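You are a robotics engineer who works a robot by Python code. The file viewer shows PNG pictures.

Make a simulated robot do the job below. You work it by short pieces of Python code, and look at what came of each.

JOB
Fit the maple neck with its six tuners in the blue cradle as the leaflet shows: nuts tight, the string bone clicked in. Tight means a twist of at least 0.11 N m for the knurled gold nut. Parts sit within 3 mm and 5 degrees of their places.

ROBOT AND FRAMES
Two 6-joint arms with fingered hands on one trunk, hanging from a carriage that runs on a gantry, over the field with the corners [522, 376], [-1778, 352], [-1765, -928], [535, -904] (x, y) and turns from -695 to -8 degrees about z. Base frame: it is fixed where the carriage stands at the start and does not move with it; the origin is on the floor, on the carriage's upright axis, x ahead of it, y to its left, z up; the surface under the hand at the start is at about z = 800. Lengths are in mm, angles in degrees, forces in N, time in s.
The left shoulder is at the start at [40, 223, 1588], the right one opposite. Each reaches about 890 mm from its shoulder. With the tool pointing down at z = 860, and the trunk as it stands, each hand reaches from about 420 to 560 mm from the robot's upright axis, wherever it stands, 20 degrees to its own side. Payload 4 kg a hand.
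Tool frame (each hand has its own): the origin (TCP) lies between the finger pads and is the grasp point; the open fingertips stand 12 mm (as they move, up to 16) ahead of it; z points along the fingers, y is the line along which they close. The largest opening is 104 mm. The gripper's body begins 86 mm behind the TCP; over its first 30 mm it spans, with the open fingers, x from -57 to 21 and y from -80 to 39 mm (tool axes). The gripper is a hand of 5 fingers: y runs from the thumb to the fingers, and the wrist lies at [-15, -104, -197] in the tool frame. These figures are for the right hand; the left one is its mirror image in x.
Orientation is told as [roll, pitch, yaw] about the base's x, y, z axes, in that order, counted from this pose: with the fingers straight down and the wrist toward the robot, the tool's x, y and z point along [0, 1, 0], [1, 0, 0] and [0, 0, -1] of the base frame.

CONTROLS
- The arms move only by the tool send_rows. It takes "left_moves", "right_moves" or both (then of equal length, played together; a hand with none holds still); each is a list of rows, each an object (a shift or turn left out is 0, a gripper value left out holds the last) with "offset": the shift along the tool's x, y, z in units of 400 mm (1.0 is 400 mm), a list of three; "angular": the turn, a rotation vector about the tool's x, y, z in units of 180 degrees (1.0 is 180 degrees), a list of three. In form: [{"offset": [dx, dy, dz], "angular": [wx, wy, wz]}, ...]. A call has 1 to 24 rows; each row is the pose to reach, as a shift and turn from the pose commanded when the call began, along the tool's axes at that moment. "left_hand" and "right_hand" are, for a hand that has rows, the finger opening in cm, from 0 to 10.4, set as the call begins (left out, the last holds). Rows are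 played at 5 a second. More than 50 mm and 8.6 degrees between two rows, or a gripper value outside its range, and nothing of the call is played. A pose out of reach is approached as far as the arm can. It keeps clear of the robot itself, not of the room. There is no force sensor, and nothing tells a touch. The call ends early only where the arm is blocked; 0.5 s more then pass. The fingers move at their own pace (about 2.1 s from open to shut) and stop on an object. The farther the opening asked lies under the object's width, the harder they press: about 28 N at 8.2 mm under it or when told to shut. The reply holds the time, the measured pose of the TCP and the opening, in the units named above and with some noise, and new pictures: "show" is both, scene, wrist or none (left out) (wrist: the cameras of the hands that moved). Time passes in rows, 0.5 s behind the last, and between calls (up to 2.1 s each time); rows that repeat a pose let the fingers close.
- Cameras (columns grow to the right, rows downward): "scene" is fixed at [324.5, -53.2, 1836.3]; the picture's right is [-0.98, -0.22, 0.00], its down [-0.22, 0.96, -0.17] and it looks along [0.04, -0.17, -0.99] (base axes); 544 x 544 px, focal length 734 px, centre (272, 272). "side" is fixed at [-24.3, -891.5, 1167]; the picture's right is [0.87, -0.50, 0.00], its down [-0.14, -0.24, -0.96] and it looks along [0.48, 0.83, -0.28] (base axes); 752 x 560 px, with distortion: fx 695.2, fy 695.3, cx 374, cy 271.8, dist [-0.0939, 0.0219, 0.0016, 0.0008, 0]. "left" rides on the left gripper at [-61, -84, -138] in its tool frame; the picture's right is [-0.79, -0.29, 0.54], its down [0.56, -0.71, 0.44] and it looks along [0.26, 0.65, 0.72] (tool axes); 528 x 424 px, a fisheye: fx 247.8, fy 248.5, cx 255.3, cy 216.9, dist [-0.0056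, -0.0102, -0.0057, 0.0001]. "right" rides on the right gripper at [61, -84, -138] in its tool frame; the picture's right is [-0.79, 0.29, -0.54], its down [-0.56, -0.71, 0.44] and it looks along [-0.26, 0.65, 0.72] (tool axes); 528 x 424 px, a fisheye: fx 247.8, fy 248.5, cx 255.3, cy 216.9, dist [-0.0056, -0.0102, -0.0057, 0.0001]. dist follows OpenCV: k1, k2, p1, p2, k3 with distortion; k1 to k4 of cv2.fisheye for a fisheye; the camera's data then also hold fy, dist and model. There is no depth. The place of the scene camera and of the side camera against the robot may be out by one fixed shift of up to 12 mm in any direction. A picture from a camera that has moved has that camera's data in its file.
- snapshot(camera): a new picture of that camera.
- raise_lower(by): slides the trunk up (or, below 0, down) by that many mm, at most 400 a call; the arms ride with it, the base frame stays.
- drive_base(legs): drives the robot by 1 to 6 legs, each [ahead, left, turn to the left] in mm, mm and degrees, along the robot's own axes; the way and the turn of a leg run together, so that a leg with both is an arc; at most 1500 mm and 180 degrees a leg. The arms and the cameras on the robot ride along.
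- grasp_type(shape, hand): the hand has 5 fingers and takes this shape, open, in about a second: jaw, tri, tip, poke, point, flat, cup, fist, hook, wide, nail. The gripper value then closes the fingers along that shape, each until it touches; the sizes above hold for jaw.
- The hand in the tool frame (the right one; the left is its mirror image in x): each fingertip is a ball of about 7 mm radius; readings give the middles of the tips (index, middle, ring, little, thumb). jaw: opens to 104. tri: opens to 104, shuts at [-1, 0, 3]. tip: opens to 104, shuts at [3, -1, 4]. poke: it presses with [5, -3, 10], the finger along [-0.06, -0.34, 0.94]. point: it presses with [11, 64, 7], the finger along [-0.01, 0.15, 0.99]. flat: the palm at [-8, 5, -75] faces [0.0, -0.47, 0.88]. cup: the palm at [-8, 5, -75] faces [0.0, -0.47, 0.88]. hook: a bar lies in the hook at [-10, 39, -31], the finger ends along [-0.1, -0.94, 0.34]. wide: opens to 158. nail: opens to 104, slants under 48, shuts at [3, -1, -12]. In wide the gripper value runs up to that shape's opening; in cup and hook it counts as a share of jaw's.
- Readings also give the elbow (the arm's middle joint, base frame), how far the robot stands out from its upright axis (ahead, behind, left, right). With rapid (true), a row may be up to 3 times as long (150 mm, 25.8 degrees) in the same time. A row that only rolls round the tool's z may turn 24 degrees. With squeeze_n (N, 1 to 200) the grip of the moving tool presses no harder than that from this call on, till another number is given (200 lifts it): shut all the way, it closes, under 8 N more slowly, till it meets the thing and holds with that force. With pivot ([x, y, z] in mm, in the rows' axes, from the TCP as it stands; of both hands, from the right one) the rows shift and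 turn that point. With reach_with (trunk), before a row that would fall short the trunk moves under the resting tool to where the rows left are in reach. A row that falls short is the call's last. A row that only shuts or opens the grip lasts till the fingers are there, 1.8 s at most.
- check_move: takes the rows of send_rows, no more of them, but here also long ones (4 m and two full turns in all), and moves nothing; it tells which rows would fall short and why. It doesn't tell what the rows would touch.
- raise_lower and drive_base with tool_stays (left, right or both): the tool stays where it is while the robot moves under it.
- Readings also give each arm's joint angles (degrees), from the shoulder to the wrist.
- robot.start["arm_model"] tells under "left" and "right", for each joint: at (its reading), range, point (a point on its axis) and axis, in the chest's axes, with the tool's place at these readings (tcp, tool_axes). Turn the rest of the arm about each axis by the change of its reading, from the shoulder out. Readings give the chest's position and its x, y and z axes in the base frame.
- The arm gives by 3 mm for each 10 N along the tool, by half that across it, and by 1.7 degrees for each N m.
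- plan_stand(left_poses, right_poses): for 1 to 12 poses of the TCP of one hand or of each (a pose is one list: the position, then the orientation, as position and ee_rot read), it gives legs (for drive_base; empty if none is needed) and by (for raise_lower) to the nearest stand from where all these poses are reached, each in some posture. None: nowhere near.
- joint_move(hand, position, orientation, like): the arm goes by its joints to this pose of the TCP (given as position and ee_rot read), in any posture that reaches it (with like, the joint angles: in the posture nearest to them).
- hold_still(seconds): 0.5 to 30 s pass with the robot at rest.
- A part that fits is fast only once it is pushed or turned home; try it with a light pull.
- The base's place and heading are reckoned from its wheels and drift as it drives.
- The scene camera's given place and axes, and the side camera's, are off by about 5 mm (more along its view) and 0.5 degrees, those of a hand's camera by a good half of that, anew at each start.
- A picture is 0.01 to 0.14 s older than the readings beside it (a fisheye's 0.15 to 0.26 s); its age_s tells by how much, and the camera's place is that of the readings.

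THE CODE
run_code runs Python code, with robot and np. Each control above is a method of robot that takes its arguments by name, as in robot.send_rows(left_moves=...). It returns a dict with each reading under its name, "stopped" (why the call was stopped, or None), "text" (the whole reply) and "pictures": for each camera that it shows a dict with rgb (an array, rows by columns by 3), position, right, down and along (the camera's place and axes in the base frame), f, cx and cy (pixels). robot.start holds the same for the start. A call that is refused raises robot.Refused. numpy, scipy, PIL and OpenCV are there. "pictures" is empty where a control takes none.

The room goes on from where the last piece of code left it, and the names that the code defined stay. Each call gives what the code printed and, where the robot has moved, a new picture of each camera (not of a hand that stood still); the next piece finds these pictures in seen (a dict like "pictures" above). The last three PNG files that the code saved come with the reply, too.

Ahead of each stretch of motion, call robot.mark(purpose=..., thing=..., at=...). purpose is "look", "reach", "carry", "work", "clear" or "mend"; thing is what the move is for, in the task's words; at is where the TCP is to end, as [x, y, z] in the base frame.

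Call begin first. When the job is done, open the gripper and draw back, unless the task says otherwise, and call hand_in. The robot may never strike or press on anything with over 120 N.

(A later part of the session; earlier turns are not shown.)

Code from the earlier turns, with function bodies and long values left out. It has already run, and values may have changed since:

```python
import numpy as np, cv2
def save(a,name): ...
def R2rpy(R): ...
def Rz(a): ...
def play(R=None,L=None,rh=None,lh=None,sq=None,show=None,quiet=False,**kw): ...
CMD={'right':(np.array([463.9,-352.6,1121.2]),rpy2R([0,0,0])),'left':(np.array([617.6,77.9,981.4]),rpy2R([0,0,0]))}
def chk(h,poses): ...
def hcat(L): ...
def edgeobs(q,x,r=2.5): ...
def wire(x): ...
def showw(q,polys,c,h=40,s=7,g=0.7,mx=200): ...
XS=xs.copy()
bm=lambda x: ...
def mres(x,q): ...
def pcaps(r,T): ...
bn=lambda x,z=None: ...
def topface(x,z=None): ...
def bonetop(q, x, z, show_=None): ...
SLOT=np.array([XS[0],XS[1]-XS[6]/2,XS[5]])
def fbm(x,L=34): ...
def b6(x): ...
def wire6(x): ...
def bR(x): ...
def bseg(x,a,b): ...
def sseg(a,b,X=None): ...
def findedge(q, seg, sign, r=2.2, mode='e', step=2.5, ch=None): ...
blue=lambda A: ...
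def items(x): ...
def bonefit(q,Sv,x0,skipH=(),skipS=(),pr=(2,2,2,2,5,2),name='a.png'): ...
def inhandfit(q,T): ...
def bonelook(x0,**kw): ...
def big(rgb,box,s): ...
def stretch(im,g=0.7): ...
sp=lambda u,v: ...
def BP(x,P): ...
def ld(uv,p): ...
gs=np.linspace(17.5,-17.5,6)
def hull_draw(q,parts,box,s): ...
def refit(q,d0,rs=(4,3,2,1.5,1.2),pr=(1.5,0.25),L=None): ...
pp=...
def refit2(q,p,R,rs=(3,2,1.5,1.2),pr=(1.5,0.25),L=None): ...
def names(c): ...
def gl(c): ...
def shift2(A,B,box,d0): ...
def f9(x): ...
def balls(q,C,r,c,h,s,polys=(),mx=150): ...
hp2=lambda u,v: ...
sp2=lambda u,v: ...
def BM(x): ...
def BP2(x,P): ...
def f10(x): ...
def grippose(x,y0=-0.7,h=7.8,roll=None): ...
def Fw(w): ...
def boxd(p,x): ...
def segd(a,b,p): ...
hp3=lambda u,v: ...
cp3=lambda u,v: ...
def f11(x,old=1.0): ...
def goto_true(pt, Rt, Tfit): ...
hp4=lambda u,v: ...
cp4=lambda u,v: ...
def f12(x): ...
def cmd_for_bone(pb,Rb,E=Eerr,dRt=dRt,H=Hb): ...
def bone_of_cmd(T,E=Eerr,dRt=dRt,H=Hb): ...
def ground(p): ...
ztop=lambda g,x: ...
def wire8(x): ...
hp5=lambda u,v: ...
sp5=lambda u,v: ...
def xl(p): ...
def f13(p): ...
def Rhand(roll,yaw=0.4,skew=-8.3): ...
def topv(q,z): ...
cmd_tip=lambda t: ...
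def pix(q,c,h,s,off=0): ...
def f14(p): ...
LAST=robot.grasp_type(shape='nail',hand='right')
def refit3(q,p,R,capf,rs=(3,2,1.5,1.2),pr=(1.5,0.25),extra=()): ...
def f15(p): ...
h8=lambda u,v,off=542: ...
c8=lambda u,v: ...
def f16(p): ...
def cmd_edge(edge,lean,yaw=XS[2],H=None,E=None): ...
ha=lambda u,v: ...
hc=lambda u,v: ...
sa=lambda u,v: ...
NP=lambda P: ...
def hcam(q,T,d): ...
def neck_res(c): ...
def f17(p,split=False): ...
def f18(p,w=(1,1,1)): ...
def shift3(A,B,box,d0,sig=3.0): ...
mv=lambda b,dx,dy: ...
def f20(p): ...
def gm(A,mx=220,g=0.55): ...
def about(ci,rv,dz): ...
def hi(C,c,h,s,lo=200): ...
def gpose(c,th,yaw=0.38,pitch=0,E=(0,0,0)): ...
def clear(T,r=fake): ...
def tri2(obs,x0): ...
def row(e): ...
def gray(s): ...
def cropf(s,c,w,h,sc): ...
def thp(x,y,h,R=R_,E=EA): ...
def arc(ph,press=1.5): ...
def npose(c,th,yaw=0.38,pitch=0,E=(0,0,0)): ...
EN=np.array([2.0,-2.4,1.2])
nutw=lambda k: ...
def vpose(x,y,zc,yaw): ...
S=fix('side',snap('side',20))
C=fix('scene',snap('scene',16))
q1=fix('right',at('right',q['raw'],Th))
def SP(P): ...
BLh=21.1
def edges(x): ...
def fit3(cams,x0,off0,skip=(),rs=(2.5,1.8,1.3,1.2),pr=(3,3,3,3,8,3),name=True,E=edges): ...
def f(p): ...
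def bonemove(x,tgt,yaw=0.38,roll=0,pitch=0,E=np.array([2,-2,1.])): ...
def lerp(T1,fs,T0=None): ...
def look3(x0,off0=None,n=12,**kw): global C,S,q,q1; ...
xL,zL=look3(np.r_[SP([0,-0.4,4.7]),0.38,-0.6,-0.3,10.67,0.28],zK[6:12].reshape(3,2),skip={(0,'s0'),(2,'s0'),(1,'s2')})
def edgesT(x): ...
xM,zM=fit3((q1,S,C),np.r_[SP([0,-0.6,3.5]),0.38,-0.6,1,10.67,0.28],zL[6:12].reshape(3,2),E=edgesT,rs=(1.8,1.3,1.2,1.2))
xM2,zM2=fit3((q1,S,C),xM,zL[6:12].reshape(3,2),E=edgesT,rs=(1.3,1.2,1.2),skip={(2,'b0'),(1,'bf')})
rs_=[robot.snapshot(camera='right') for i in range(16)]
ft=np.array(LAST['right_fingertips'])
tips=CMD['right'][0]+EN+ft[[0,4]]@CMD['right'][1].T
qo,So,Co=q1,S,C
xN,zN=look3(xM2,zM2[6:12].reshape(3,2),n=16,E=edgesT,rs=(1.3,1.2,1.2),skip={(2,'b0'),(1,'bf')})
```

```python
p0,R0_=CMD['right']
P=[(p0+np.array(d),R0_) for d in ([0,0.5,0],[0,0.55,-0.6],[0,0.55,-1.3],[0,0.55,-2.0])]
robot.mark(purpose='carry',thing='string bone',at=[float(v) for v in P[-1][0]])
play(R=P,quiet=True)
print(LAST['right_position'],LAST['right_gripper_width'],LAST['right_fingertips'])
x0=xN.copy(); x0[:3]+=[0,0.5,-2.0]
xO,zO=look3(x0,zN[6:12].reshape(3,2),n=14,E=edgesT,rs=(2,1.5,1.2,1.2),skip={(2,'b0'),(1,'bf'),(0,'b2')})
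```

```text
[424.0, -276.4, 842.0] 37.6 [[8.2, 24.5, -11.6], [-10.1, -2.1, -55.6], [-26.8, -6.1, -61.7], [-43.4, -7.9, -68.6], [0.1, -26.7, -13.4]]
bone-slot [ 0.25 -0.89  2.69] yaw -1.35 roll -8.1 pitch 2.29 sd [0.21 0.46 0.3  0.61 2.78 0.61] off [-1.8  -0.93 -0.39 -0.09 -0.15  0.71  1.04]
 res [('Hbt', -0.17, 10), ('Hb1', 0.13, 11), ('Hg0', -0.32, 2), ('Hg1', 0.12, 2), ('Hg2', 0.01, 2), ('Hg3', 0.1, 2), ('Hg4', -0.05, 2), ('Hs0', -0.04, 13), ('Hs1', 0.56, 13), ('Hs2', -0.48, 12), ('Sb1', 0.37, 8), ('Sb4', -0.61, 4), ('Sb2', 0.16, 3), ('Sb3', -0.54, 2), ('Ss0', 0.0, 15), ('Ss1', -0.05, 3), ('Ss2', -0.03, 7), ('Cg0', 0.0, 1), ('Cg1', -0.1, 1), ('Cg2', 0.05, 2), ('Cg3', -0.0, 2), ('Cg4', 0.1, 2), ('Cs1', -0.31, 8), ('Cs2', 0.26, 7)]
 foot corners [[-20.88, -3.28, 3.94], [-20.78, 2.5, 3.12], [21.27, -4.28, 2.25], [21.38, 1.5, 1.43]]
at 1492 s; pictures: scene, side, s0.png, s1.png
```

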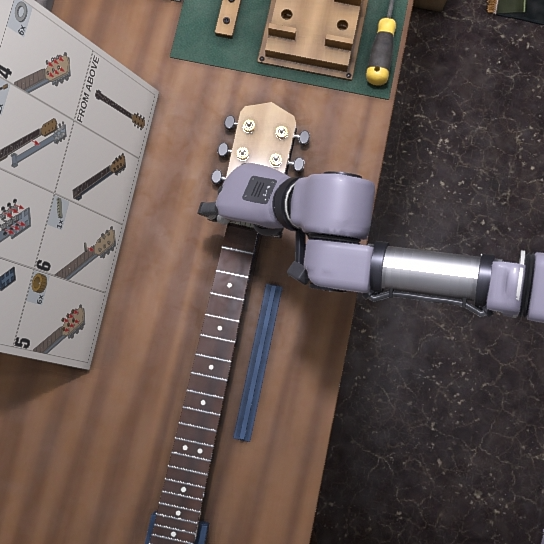

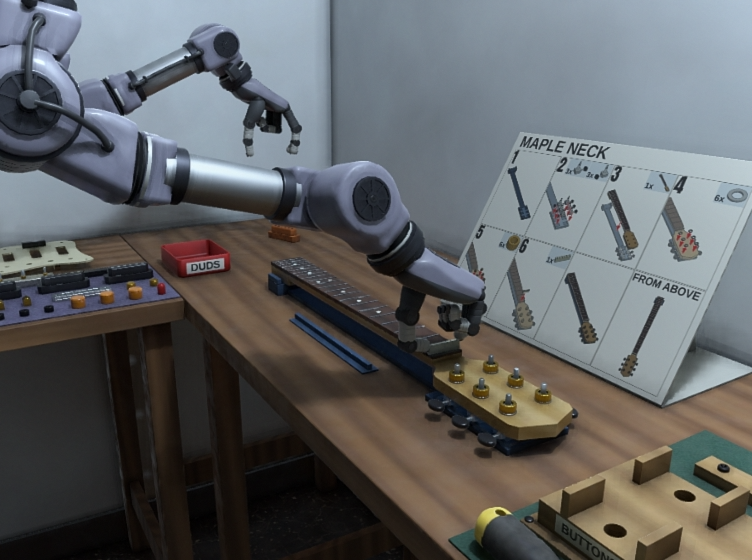

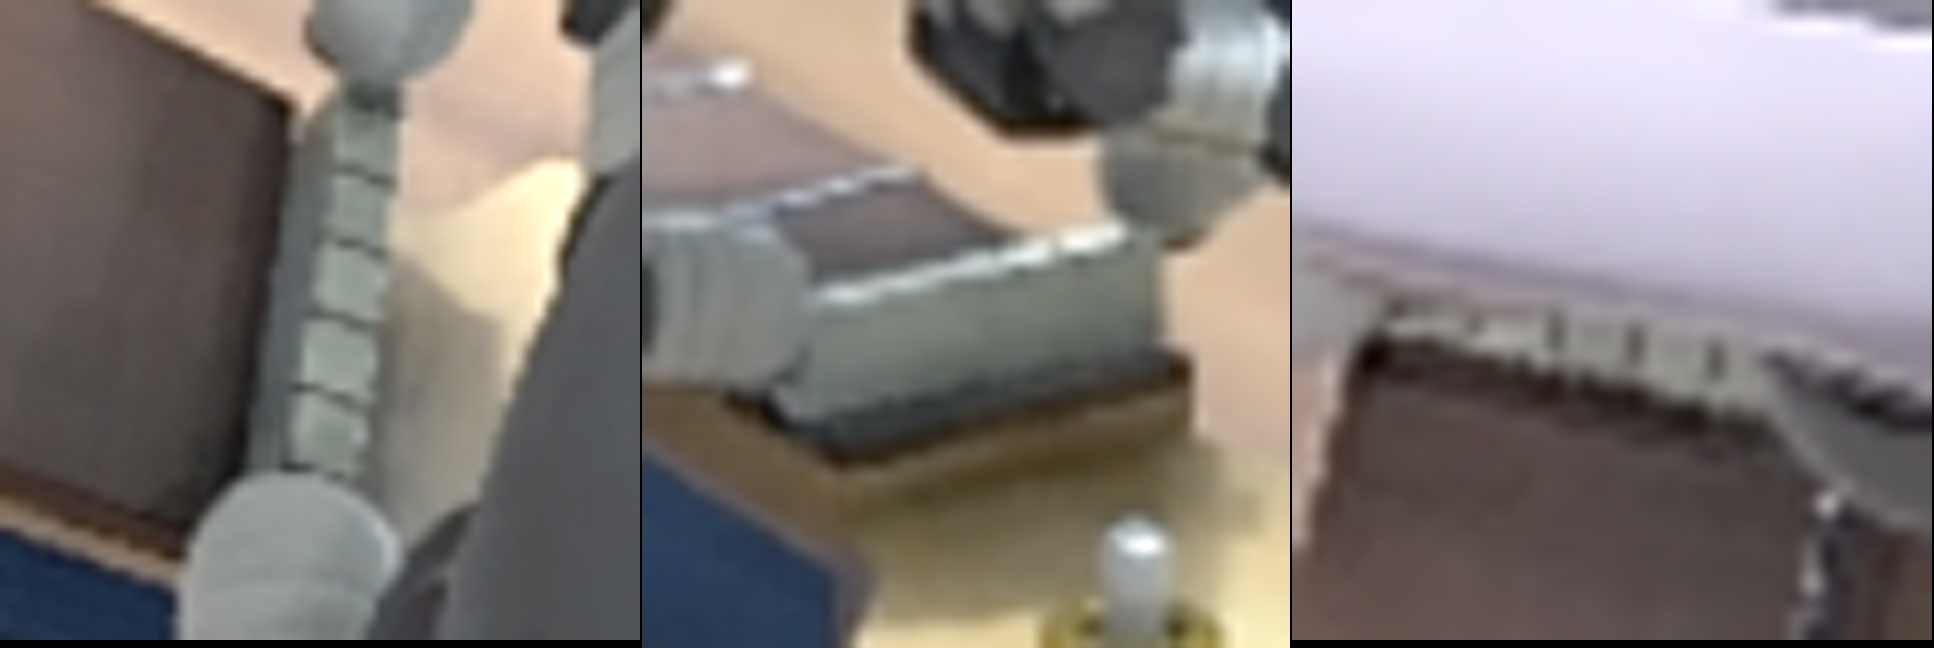

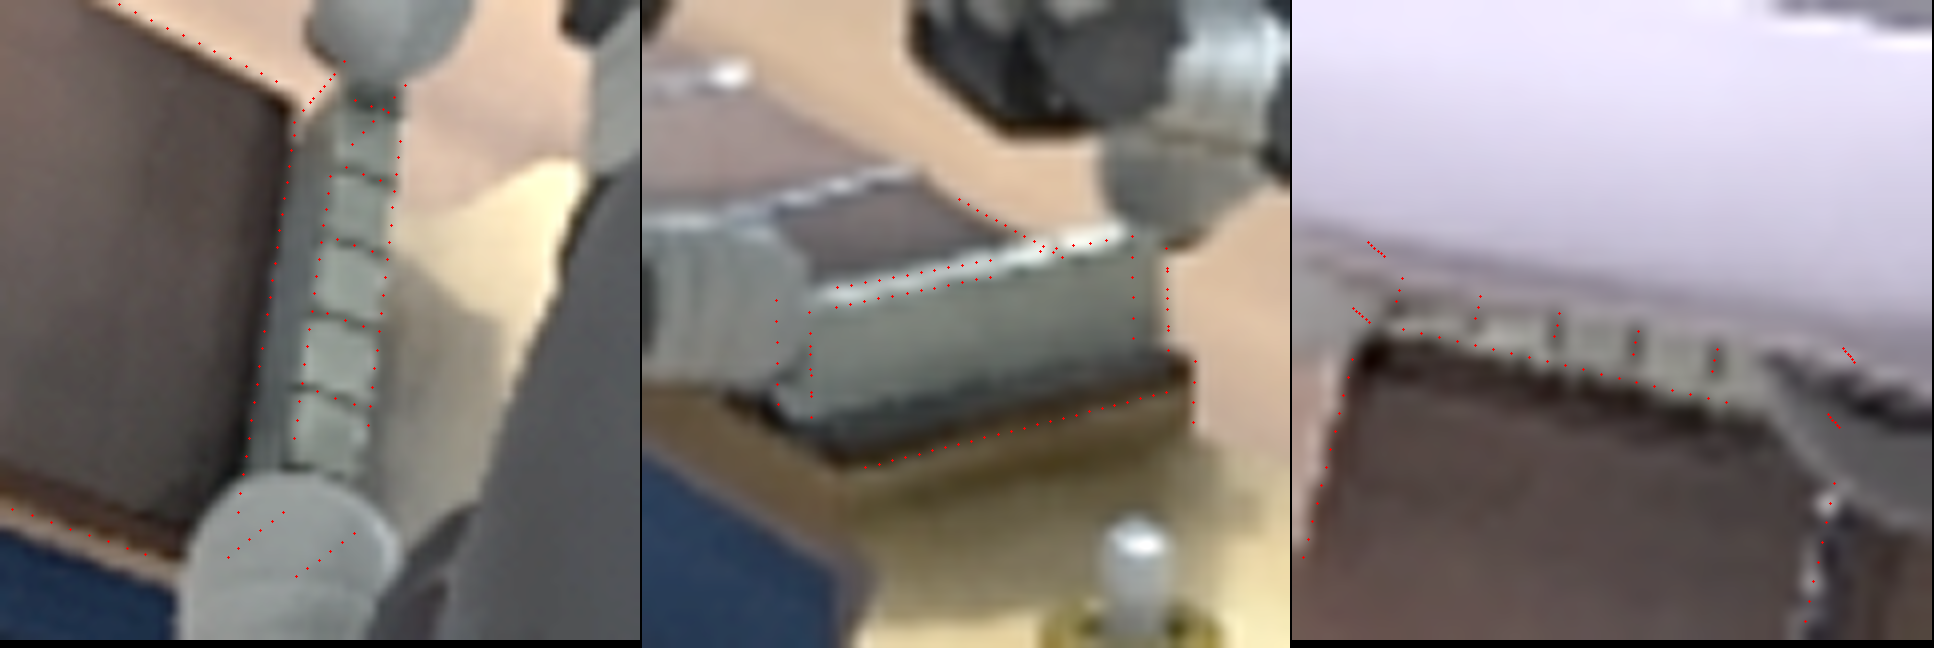

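```python
p0,R0_=CMD['right']
P=[(p0+np.array(d),R0_) for d in ([0,0,1.0],[0,0,2.0],[0,0,2.9])]
robot.mark(purpose='mend',thing='string bone',at=[float(v) for v in P[-1][0]])
play(R=P,quiet=True)
print(LAST['clock'],LAST['right_position'],LAST['right_gripper_width'],LAST['right_fingertips'])
qo2,So2,Co2=q1,S,C
x0=np.r_[SP([0.3,-0.8,3.8]),0.38,-5,0,10.67,0.28]
xP,zP=look3(x0,zN[6:12].reshape(3,2),n=14,E=edgesT,rs=(2,1.5,1.2,1.2),skip={(2,'b0'),(1,'bf'),(0,'b2')})
```

```text
1492.7 [422.0, -276.1, 843.2] 37.1 [[7.9, 25.0, -12.2], [-10.1, -2.1, -55.6], [-26.8, -6.1, -61.7], [-43.4, -7.9, -68.6], [0.1, -26.7, -13.4]]
bone-slot [-0.26 -0.74  3.43] yaw -1.49 roll -9.2 pitch 3.07 sd [0.22 0.44 0.3  0.64 2.66 0.57] off [ 0.34 -2.64 -0.45 -0.05 -0.17  0.7   1.29]
 res [('Hbt', -0.16, 10), ('Hb1', 0.07, 10), ('Hg0', -0.29, 2), ('Hg1', 0.06, 2), ('Hg2', 0.01, 2), ('Hg3', 0.1, 2), ('Hg4', -0.05, 2), ('Hs0', 0.0, 13), ('Hs1', 0.27, 13), ('Hs2', -0.22, 12), ('Sb1', 0.27, 8), ('Sb4', -0.7, 4), ('Sb2', 0.22, 3), ('Sb3', -0.28, 1), ('Ss0', -0.02, 15), ('Ss1', 0.01, 3), ('Ss2', -0.15, 8), ('Cg0', -0.19, 2), ('Cg1', -0.14, 2), ('Cg2', 0.16, 2), ('Cg3', 0.06, 2), ('Cg4', 0.11, 2), ('Cs1', -0.25, 8), ('Cs2', 0.28, 7)]
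 foot corners [[-21.37, -3.08, 5.03], [-21.27, 2.69, 4.1], [20.75, -4.17, 2.77], [20.85, 1.59, 1.84]]
at 1493 s; pictures: scene, side, s0.png, s1.png
```

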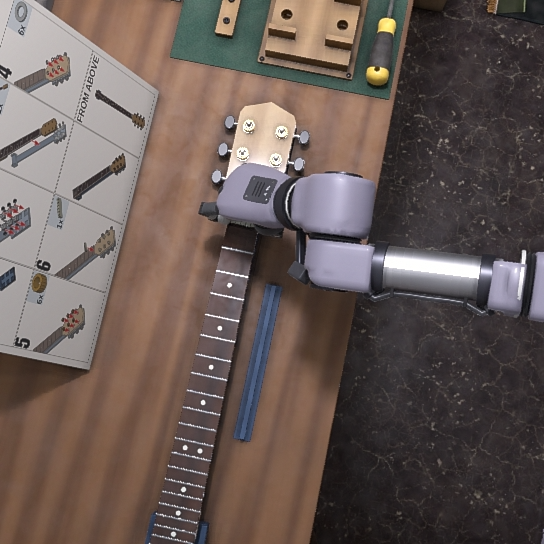

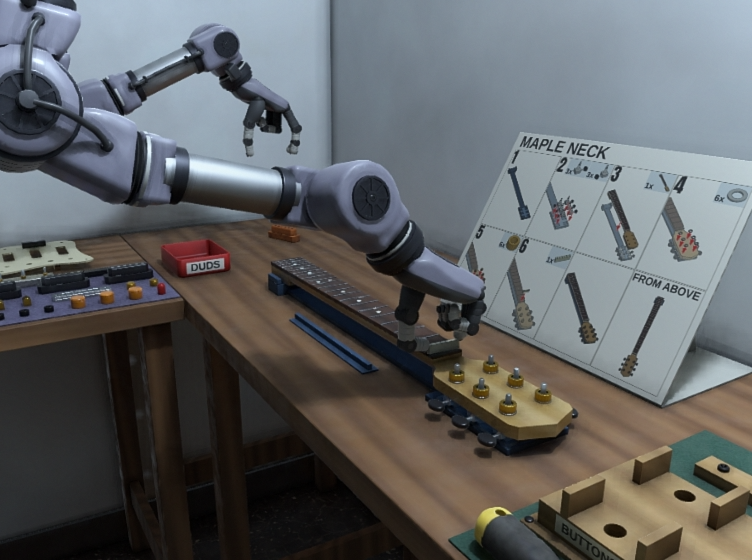

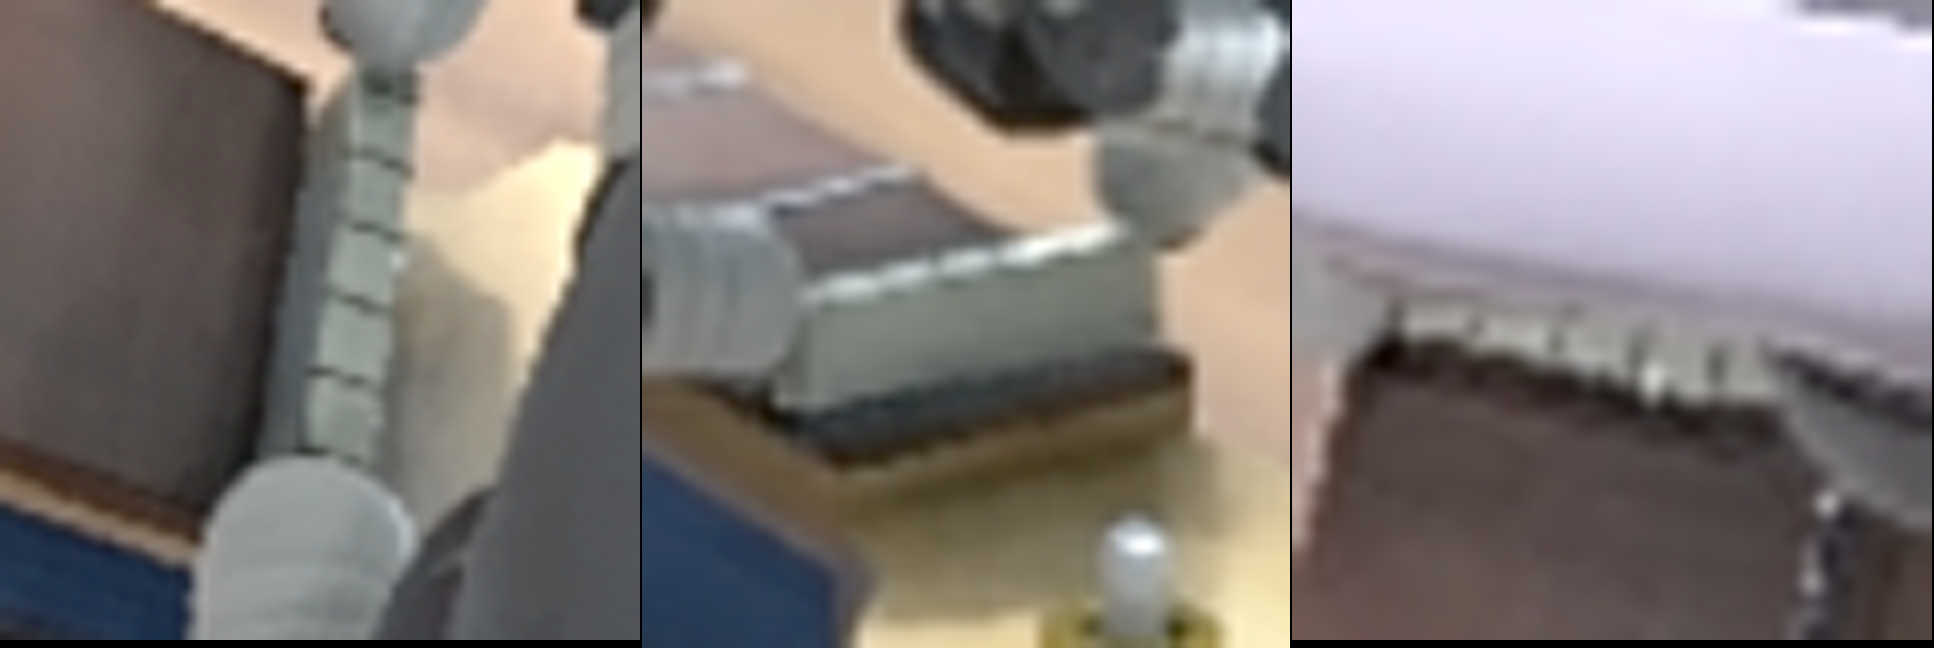

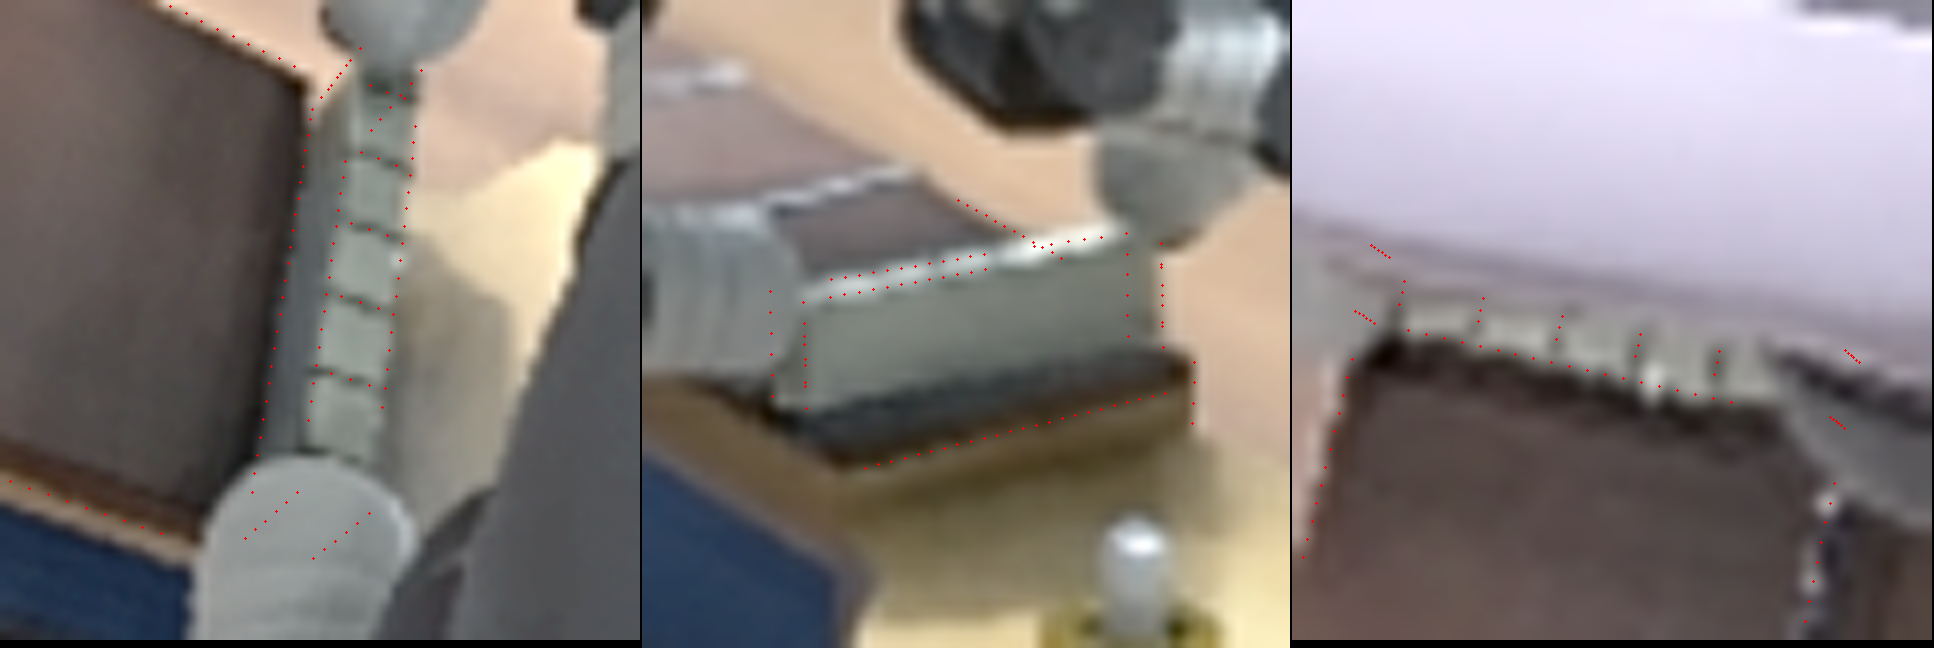

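```python
def edgesU(x):
    H,Sd,Cc=edgesT(x); B=lambda a,b:BP2(x,[a,b]); Z=lambda a,b:SP([a,b])
    Sd=[e for e in Sd if e[0] not in('b4','b1','bf')]+[('b0',B([-19,-2.92,0],[19,-2.92,0]),'e'),('bf',B([-18,-2.92,10.45],[0,-2.92,10.67]),'e'),('bg',B([2,-2.92,10.67],[15,-2.92,10.5]),'e'),('b1',B([-16,2.92,10.55],[2,2.92,10.67]),'e')]
    Cc=[e for e in Cc if e[0]!='b0']+[('bt',B([-12,2.92,10.55],[17,2.92,10.5]),'e')]
    return H,Sd,Cc
for cams,xx,zz in (((qo,So,Co),xN,zN),((qo2,So2,Co2),xO,zO),((q1,S,C),xP,zP)):
    xQ,zQ=fit3(cams,xx,zz[6:12].reshape(3,2),E=edgesU,rs=(1.5,1.2,1.2),skip={(0,'b2')}|({(2,'bt')} if xx is xN else set()),pr=(3,3,3,3,12,3))
save(hcat([showw(a,[],SLOT+[2,-3,6],h=22,s=14,mx=110,g=0.6) for a in (So,So2,S)]),'s2.png')
```

```text
bone-slot [ 0.37 -0.89  3.16] yaw 0.15 roll -3.1 pitch 1.80 sd [0.18 0.35 0.18 0.57 1.72 0.43] off [-0.59 -1.56 -0.36 -0.19 -0.25  0.69  1.61]
 res [('Hbt', -0.22, 10), ('Hb1', 0.25, 11), ('Hg0', 0.12, 2), ('Hg1', -0.03, 2), ('Hg2', 0.07, 2), ('Hg3', -0.08, 2), ('Hg4', 0.02, 2), ('Hs0', -0.03, 12), ('Hs1', 0.17, 13), ('Hs2', -0.26, 12), ('Sb2', -0.08, 3), ('Sb3', 0.03, 2), ('Ss0', -0.12, 15), ('Ss1', -0.1, 3), ('Ss2', -0.1, 7), ('Sb0', -0.06, 16), ('Sbf', 0.15, 8), ('Sbg', 0.18, 4), ('Sb1', -0.13, 8), ('Cg0', -0.01, 2), ('Cg1', -0.16, 2), ('Cg2', -0.06, 2), ('Cg3', 0.04, 2), ('Cg4', 0.14, 2), ('Cs1', -0.18, 8), ('Cs2', 0.32, 7)]
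 foot corners [[-20.71, -3.87, 3.98], [-20.74, 1.97, 3.66], [21.47, -3.75, 2.65], [21.44, 2.08, 2.34]]
bone-slot [ 0.08 -0.75  3.13] yaw -1.72 roll -9.0 pitch 1.52 sd [0.19 0.36 0.19 0.53 1.88 0.47] off [-1.71 -0.89 -0.5  -0.09 -0.43  1.32  0.87]
 res [('Hbt', -0.26, 10), ('Hb1', 0.16, 11), ('Hg0', -0.02, 2), ('Hg1', 0.24, 2), ('Hg2', 0.05, 2), ('Hg3', 0.01, 2), ('Hg4', -0.23, 2), ('Hs0', 0.02, 13), ('Hs1', 0.45, 13), ('Hs2', -0.56, 11), ('Sb2', -0.12, 3), ('Sb3', 0.4, 2), ('Ss0', -0.03, 15), ('Ss1', 0.02, 3), ('Ss2', -0.02, 7), ('Sb0', 0.03, 16), ('Sbf', -0.09, 2), ('Sbg', 0.2, 6), ('Sb1', -0.06, 8), ('Cg0', -0.05, 2), ('Cg1', -0.1, 2), ('Cg2', 0.15, 2), ('Cg3', -0.05, 2), ('Cg4', -0.05, 2), ('Cs1', -0.19, 8), ('Cs2', 0.38, 7), ('Cbt', 0.09, 12)]
 foot corners [[-21.07, -3.0, 4.14], [-20.93, 2.77, 3.23], [21.09, -4.27, 3.02], [21.24, 1.5, 2.11]]
bone-slot [-0.09 -0.44  3.61] yaw -0.65 roll -8.3 pitch 2.32 sd [0.18 0.35 0.18 0.51 1.8  0.45] off [ 0.31 -2.46 -0.39 -0.09 -0.25  1.15  1.54]
 res [('Hbt', -0.14, 10), ('Hb1', 0.02, 10), ('Hg0', -0.0, 2), ('Hg1', 0.25, 2), ('Hg2', 0.0, 2), ('Hg3', 0.01, 2), ('Hg4', -0.24, 2), ('Hs0', 0.02, 13), ('Hs1', 0.24, 13), ('Hs2', -0.29, 12), ('Sb2', 0.13, 3), ('Sb3', -0.25, 2), ('Ss0', -0.05, 15), ('Ss1', -0.05, 3), ('Ss2', -0.06, 8), ('Sb0', 0.01, 16), ('Sbf', -0.07, 3), ('Sbg', 0.1, 6), ('Sb1', 0.0, 8), ('Cg0', -0.07, 2), ('Cg1', -0.22, 2), ('Cg2', 0.08, 2), ('Cg3', 0.08, 2), ('Cg4', 0.13, 2), ('Cs1', -0.31, 8), ('Cs2', 0.26, 7), ('Cbt', 0.08, 12)]
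 foot corners [[-21.19, -3.09, 4.89], [-21.16, 2.69, 4.05], [20.97, -3.57, 3.18], [21.01, 2.21, 2.33]]
at 1493 s; pictures: s1.png, s2.png
```

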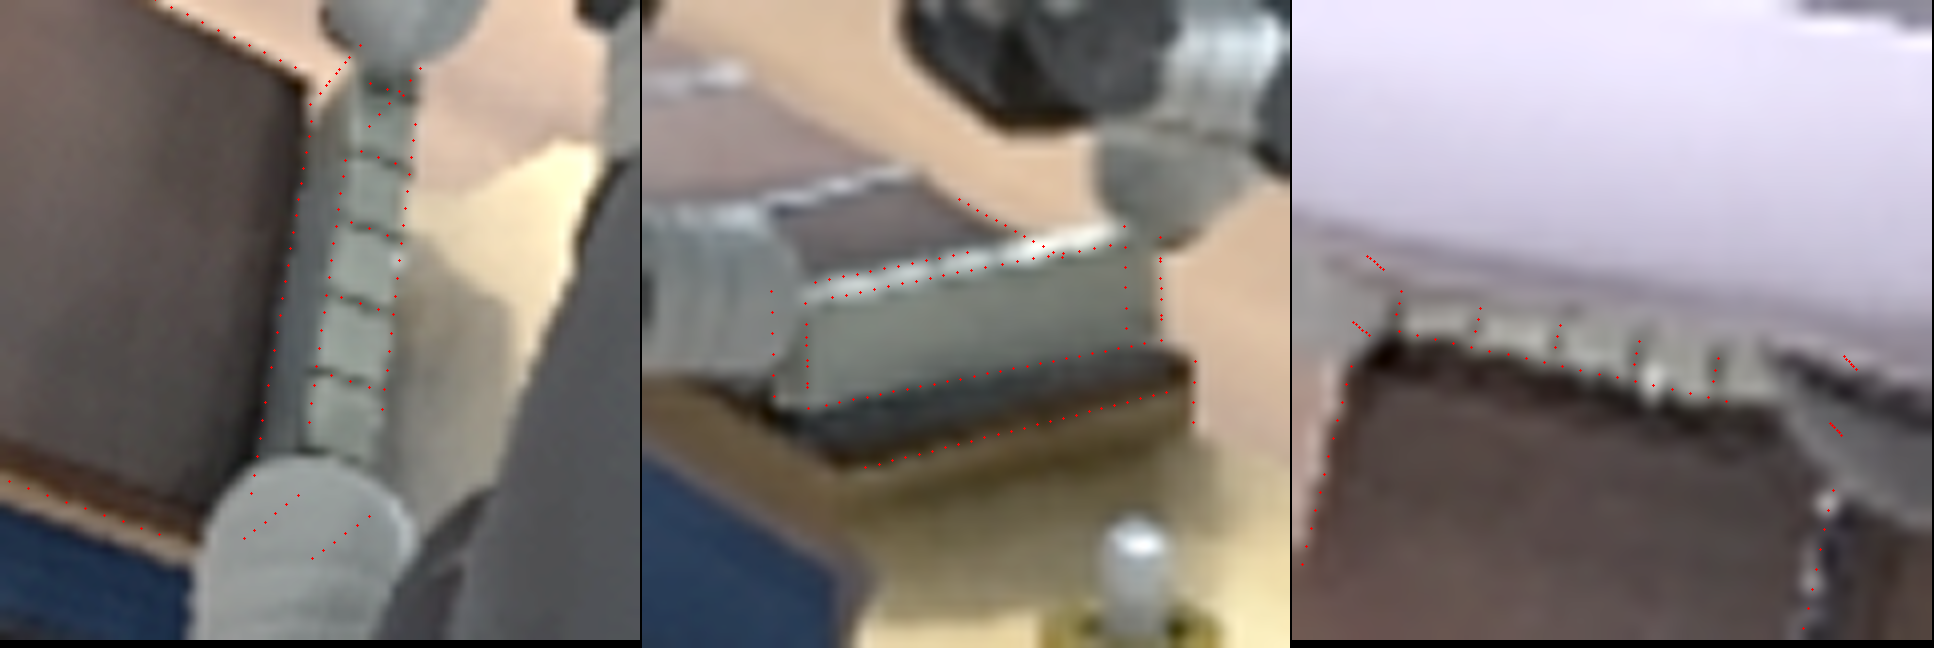

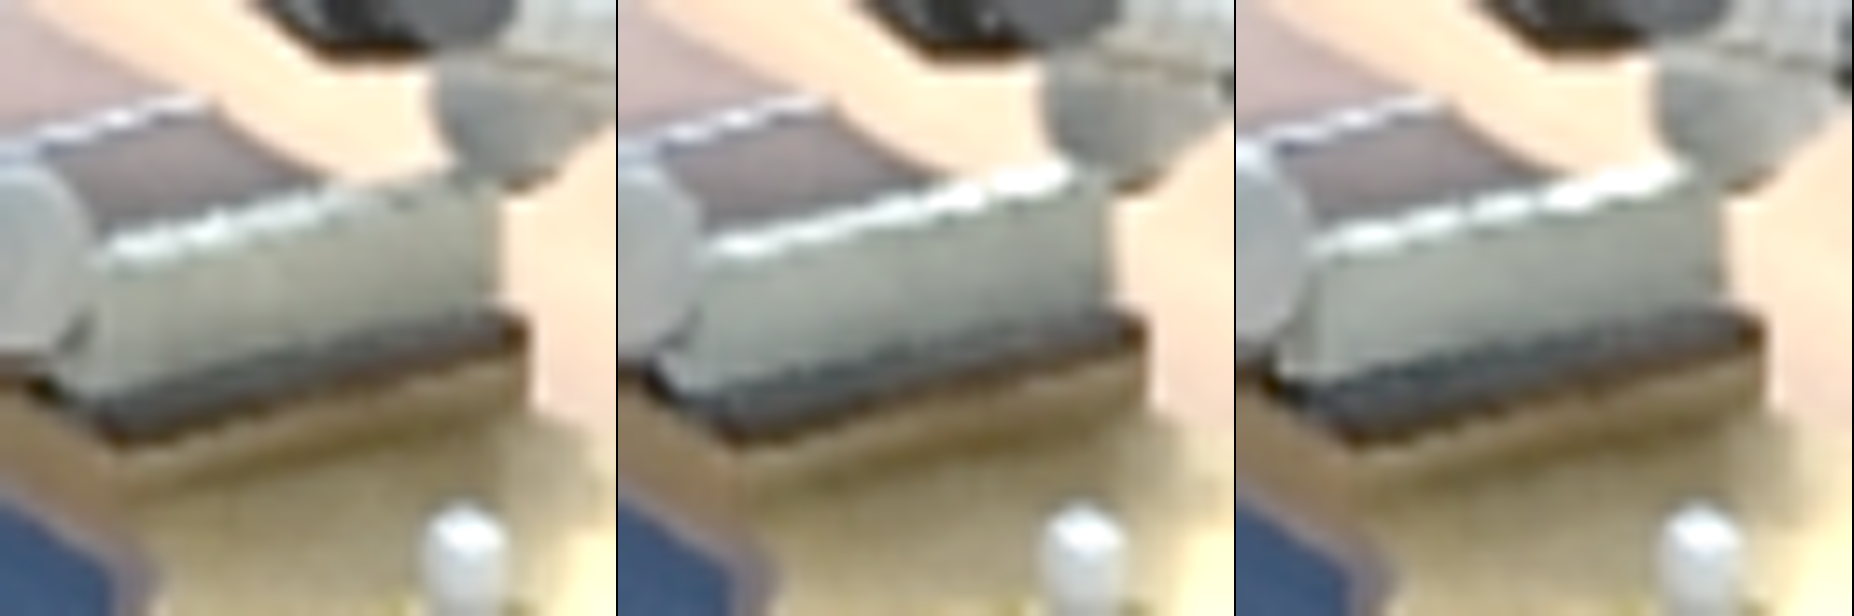

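```python
T1=bonemove(xQ,[-0.1,0.0,3.85],yaw=0.38-0.3,roll=0.0,pitch=1.5)
print(T1[0]-CMD['right'][0],R2rpy(T1[1]))
P=lerp(T1,[0.15,0.4,0.65,0.87,1.0])
print(chk('right',P))
play(R=P,quiet=True)
print(LAST['clock'],LAST['right_position'],LAST['right_gripper_width'],LAST['right_fingertips'])
x0=np.r_[SP([-0.1,-0.2,3.8]),0.1,-2,1.5,10.67,0.28]
xR,zR=look3(x0,zQ[6:12].reshape(3,2),n=14,E=edgesU,rs=(2.2,1.5,1.2,1.2),skip={(0,'b2'),(2,'bt')})
```

```text
[-0.01  0.48  0.27] [ 9.52 -3.31 -9.53]
every row is in reach
1493.9 [422.7, -275.1, 844.1] 36.7 [[8.5, 23.4, -12.2], [-10.1, -2.1, -55.6], [-26.8, -6.1, -61.7], [-43.4, -7.9, -68.6], [-0.6, -26.3, -12.9]]
bone-slot [-0.07 -0.94  3.32] yaw -0.47 roll -7.5 pitch -0.97 sd [0.19 0.45 0.21 0.59 2.3  0.56] off [ 0.13 -1.64 -0.37 -0.23 -0.54  1.07  3.22]
 res [('Hbt', -0.26, 10), ('Hb1', 0.26, 11), ('Hg0', 0.14, 2), ('Hg1', -0.01, 2), ('Hg2', 0.09, 2), ('Hg3', -0.01, 2), ('Hg4', 0.14, 2), ('Hs0', -0.03, 12), ('Hs1', 0.1, 13), ('Hs2', -0.47, 10), ('Sb2', -0.26, 3), ('Sb3', -0.01, 2), ('Ss0', -0.14, 15), ('Ss1', -0.1, 3), ('Ss2', 0.1, 8), ('Sb0', -0.18, 9), ('Sbf', 0.03, 8), ('Sbg', 0.57, 6), ('Cg0', 0.22, 2), ('Cg1', -0.28, 2), ('Cg2', -0.18, 2), ('Cg3', -0.13, 2), ('Cg4', -0.03, 2), ('Cs1', -0.03, 8), ('Cs2', 0.53, 7)]
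 foot corners [[-21.2, -3.66, 3.35], [-21.14, 2.13, 2.58], [21.0, -4.0, 4.06], [21.06, 1.79, 3.3]]
at 1494 s; pictures: scene, right, side, s0.png, s1.png
```

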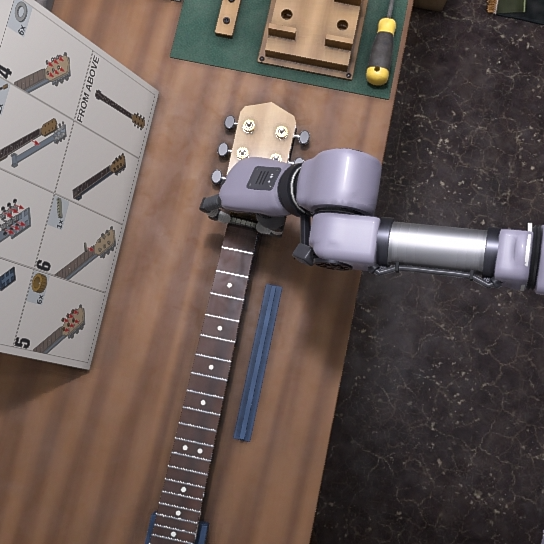

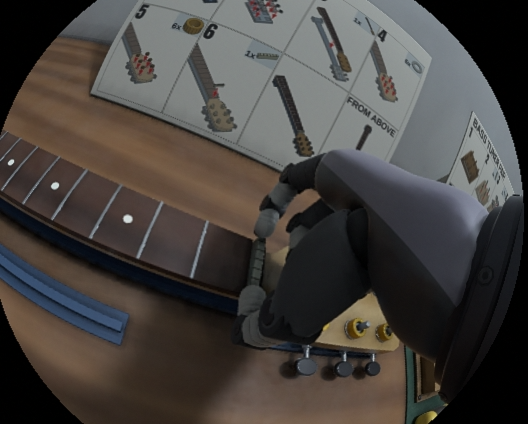

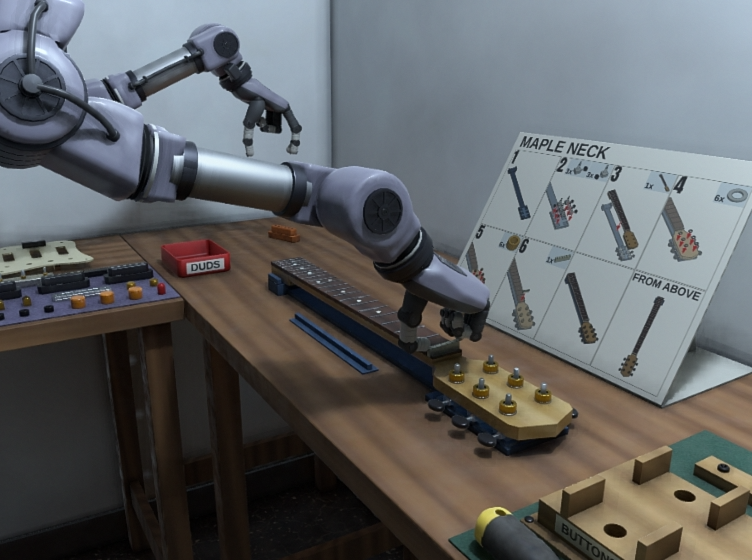

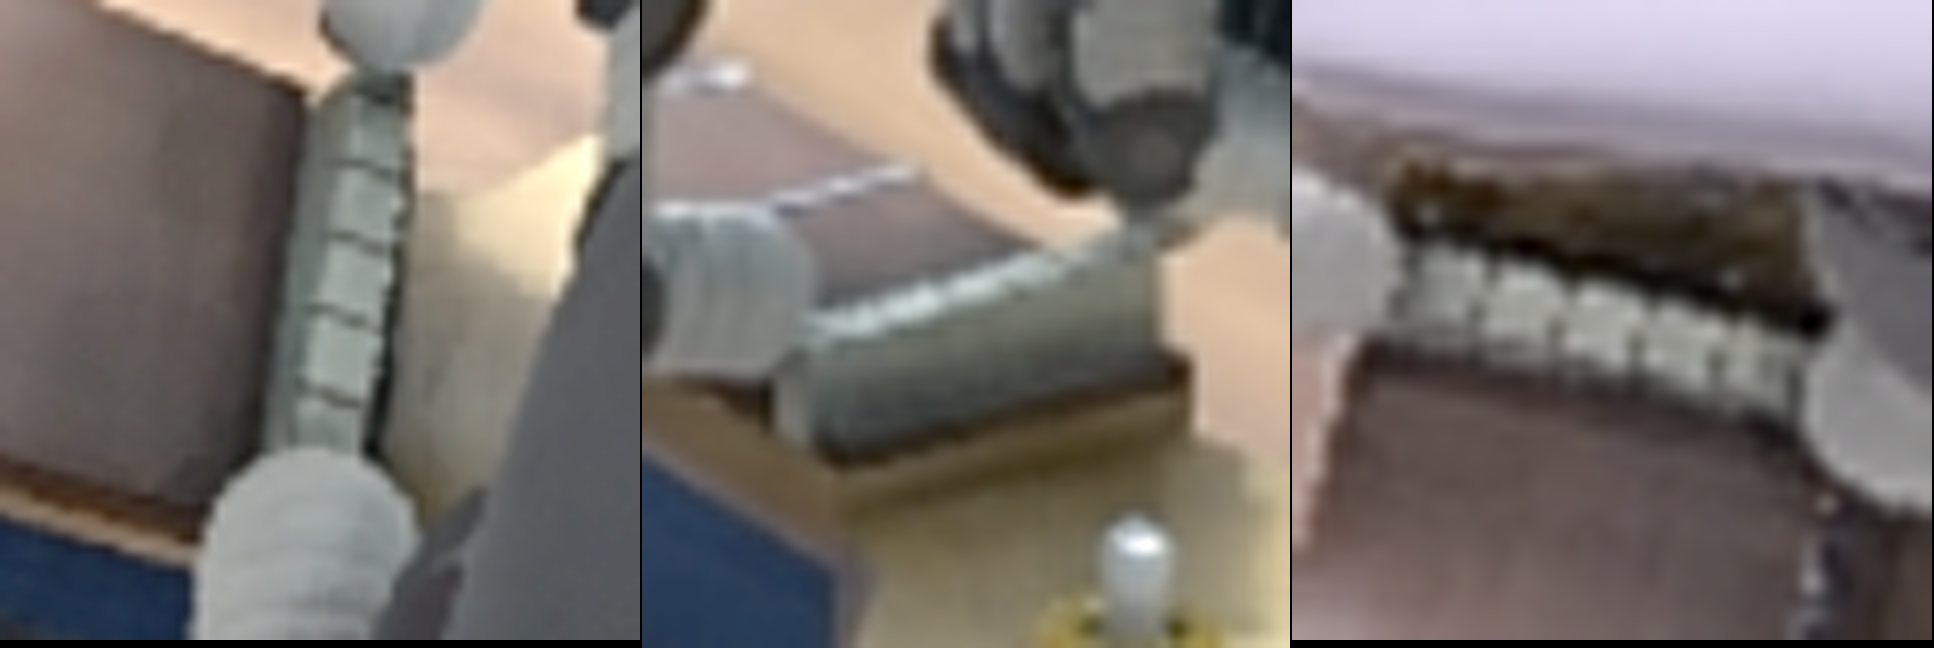

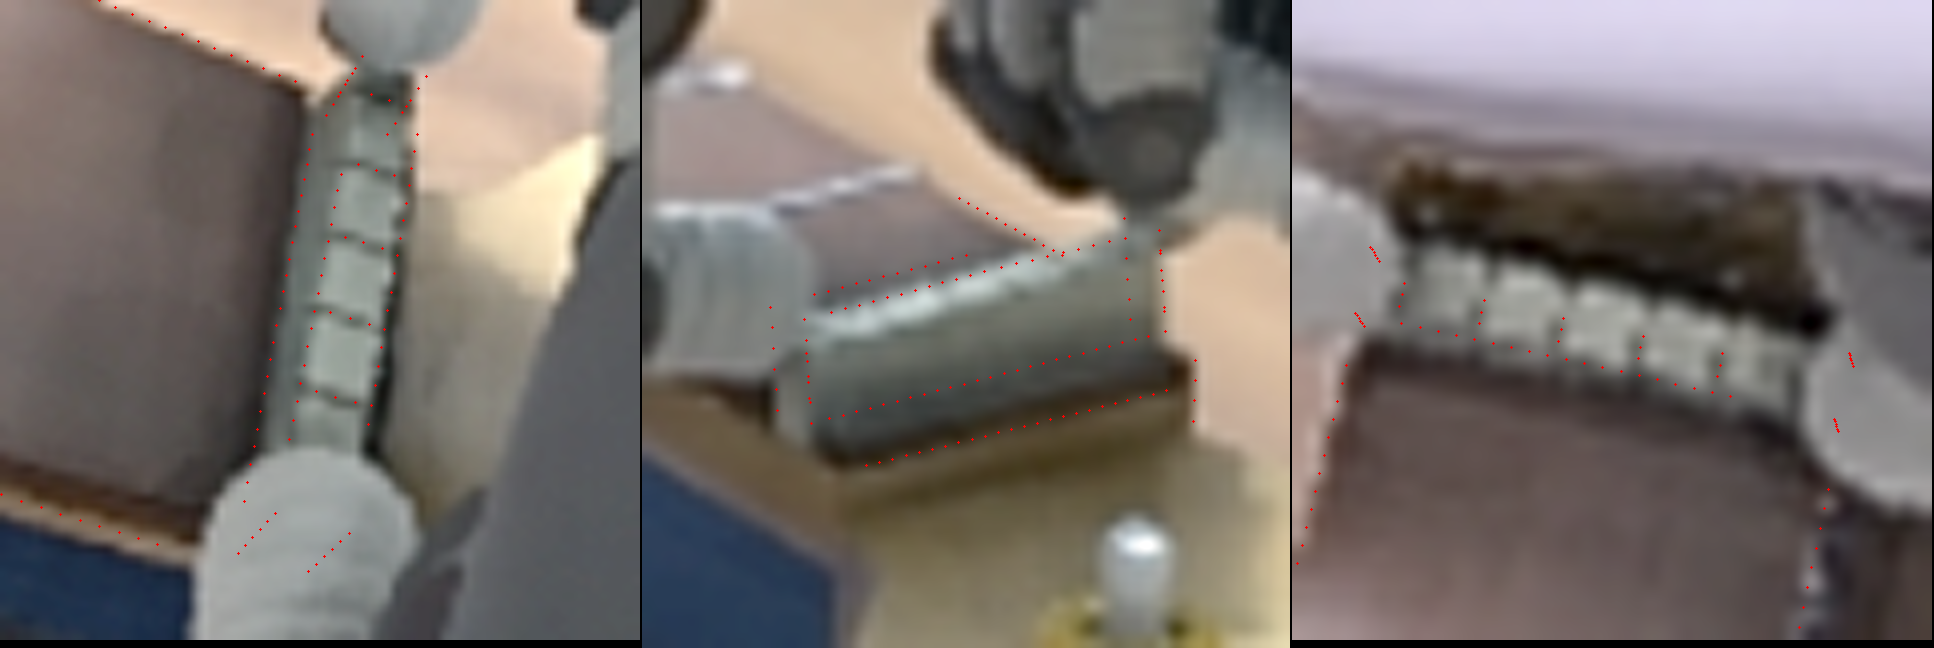

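```python
def edgesV(x):
    H,Sd,Cc=edgesU(x); B=lambda a,b:BP2(x,[a,b]); Z=lambda a,b:SP([a,b])
    Sd=[e for e in Sd if e[0] not in('b0','b2','b3')]+[('b2',B([BLh,-2.92,4],[BLh,-2.92,8.5]),'e'),('b3',B([-BLh,-2.92,4],[-BLh,-2.92,8]),'e')]
    Cc=[e for e in Cc if e[0] not in('bt',)]+[('bf',B([-12,-2.92,10.55],[17,-2.92,10.5]),'e'),('s0',Z([-14,3.56,5.64],[18,3.56,5.64]),'e')]
    return H,Sd,Cc
x0=np.r_[SP([-0.1,-0.3,1.5]),0.1,0,-3.5,10.67,0.28]
xR,zR=fit3((q1,S,C),x0,zR[6:12].reshape(3,2),E=edgesV,rs=(1.8,1.4,1.2,1.2),skip={(0,'b2'),(0,'b1')})
save(hcat([showw(q1,[],SLOT+[0,0,6],h=40,s=11,mx=130),showw(S,[],SLOT+[0,0,6],h=26,s=17,mx=110,g=0.6)]),'s2.png')
```

```text
bone-slot [ 0.56 -0.3   1.35] yaw -1.25 roll -0.9 pitch -3.26 sd [0.19 0.43 0.2  0.55 2.1  0.53] off [ 1.03 -2.3  -0.42 -0.17 -0.36  0.54 -0.38]
 res [('Hbt', -0.04, 10), ('Hg0', -0.04, 2), ('Hg1', 0.08, 2), ('Hg2', 0.11, 2), ('Hg3', -0.08, 2), ('Hg4', 0.04, 2), ('Hs0', 0.07, 12), ('Hs1', -0.53, 6), ('Hs2', 0.42, 7), ('Ss0', -0.1, 15), ('Ss1', -0.02, 3), ('Ss2', 0.01, 8), ('Sbf', 0.05, 8), ('Sbg', 0.16, 5), ('Sb1', -0.08, 8), ('Sb2', 0.07, 2), ('Sb3', -0.09, 2), ('Cg0', 0.25, 2), ('Cg1', -0.15, 2), ('Cg2', -0.15, 2), ('Cg3', -0.15, 2), ('Cg4', -0.05, 2), ('Cs1', -0.03, 8), ('Cs2', 0.46, 7), ('Cbf', 0.02, 12), ('Cs0', -0.2, 8)]
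 foot corners [[-20.57, -2.76, 0.2], [-20.44, 3.08, 0.1], [21.55, -3.68, 2.59], [21.68, 2.16, 2.5]]
at 1494 s; pictures: s1.png, s2.png
```

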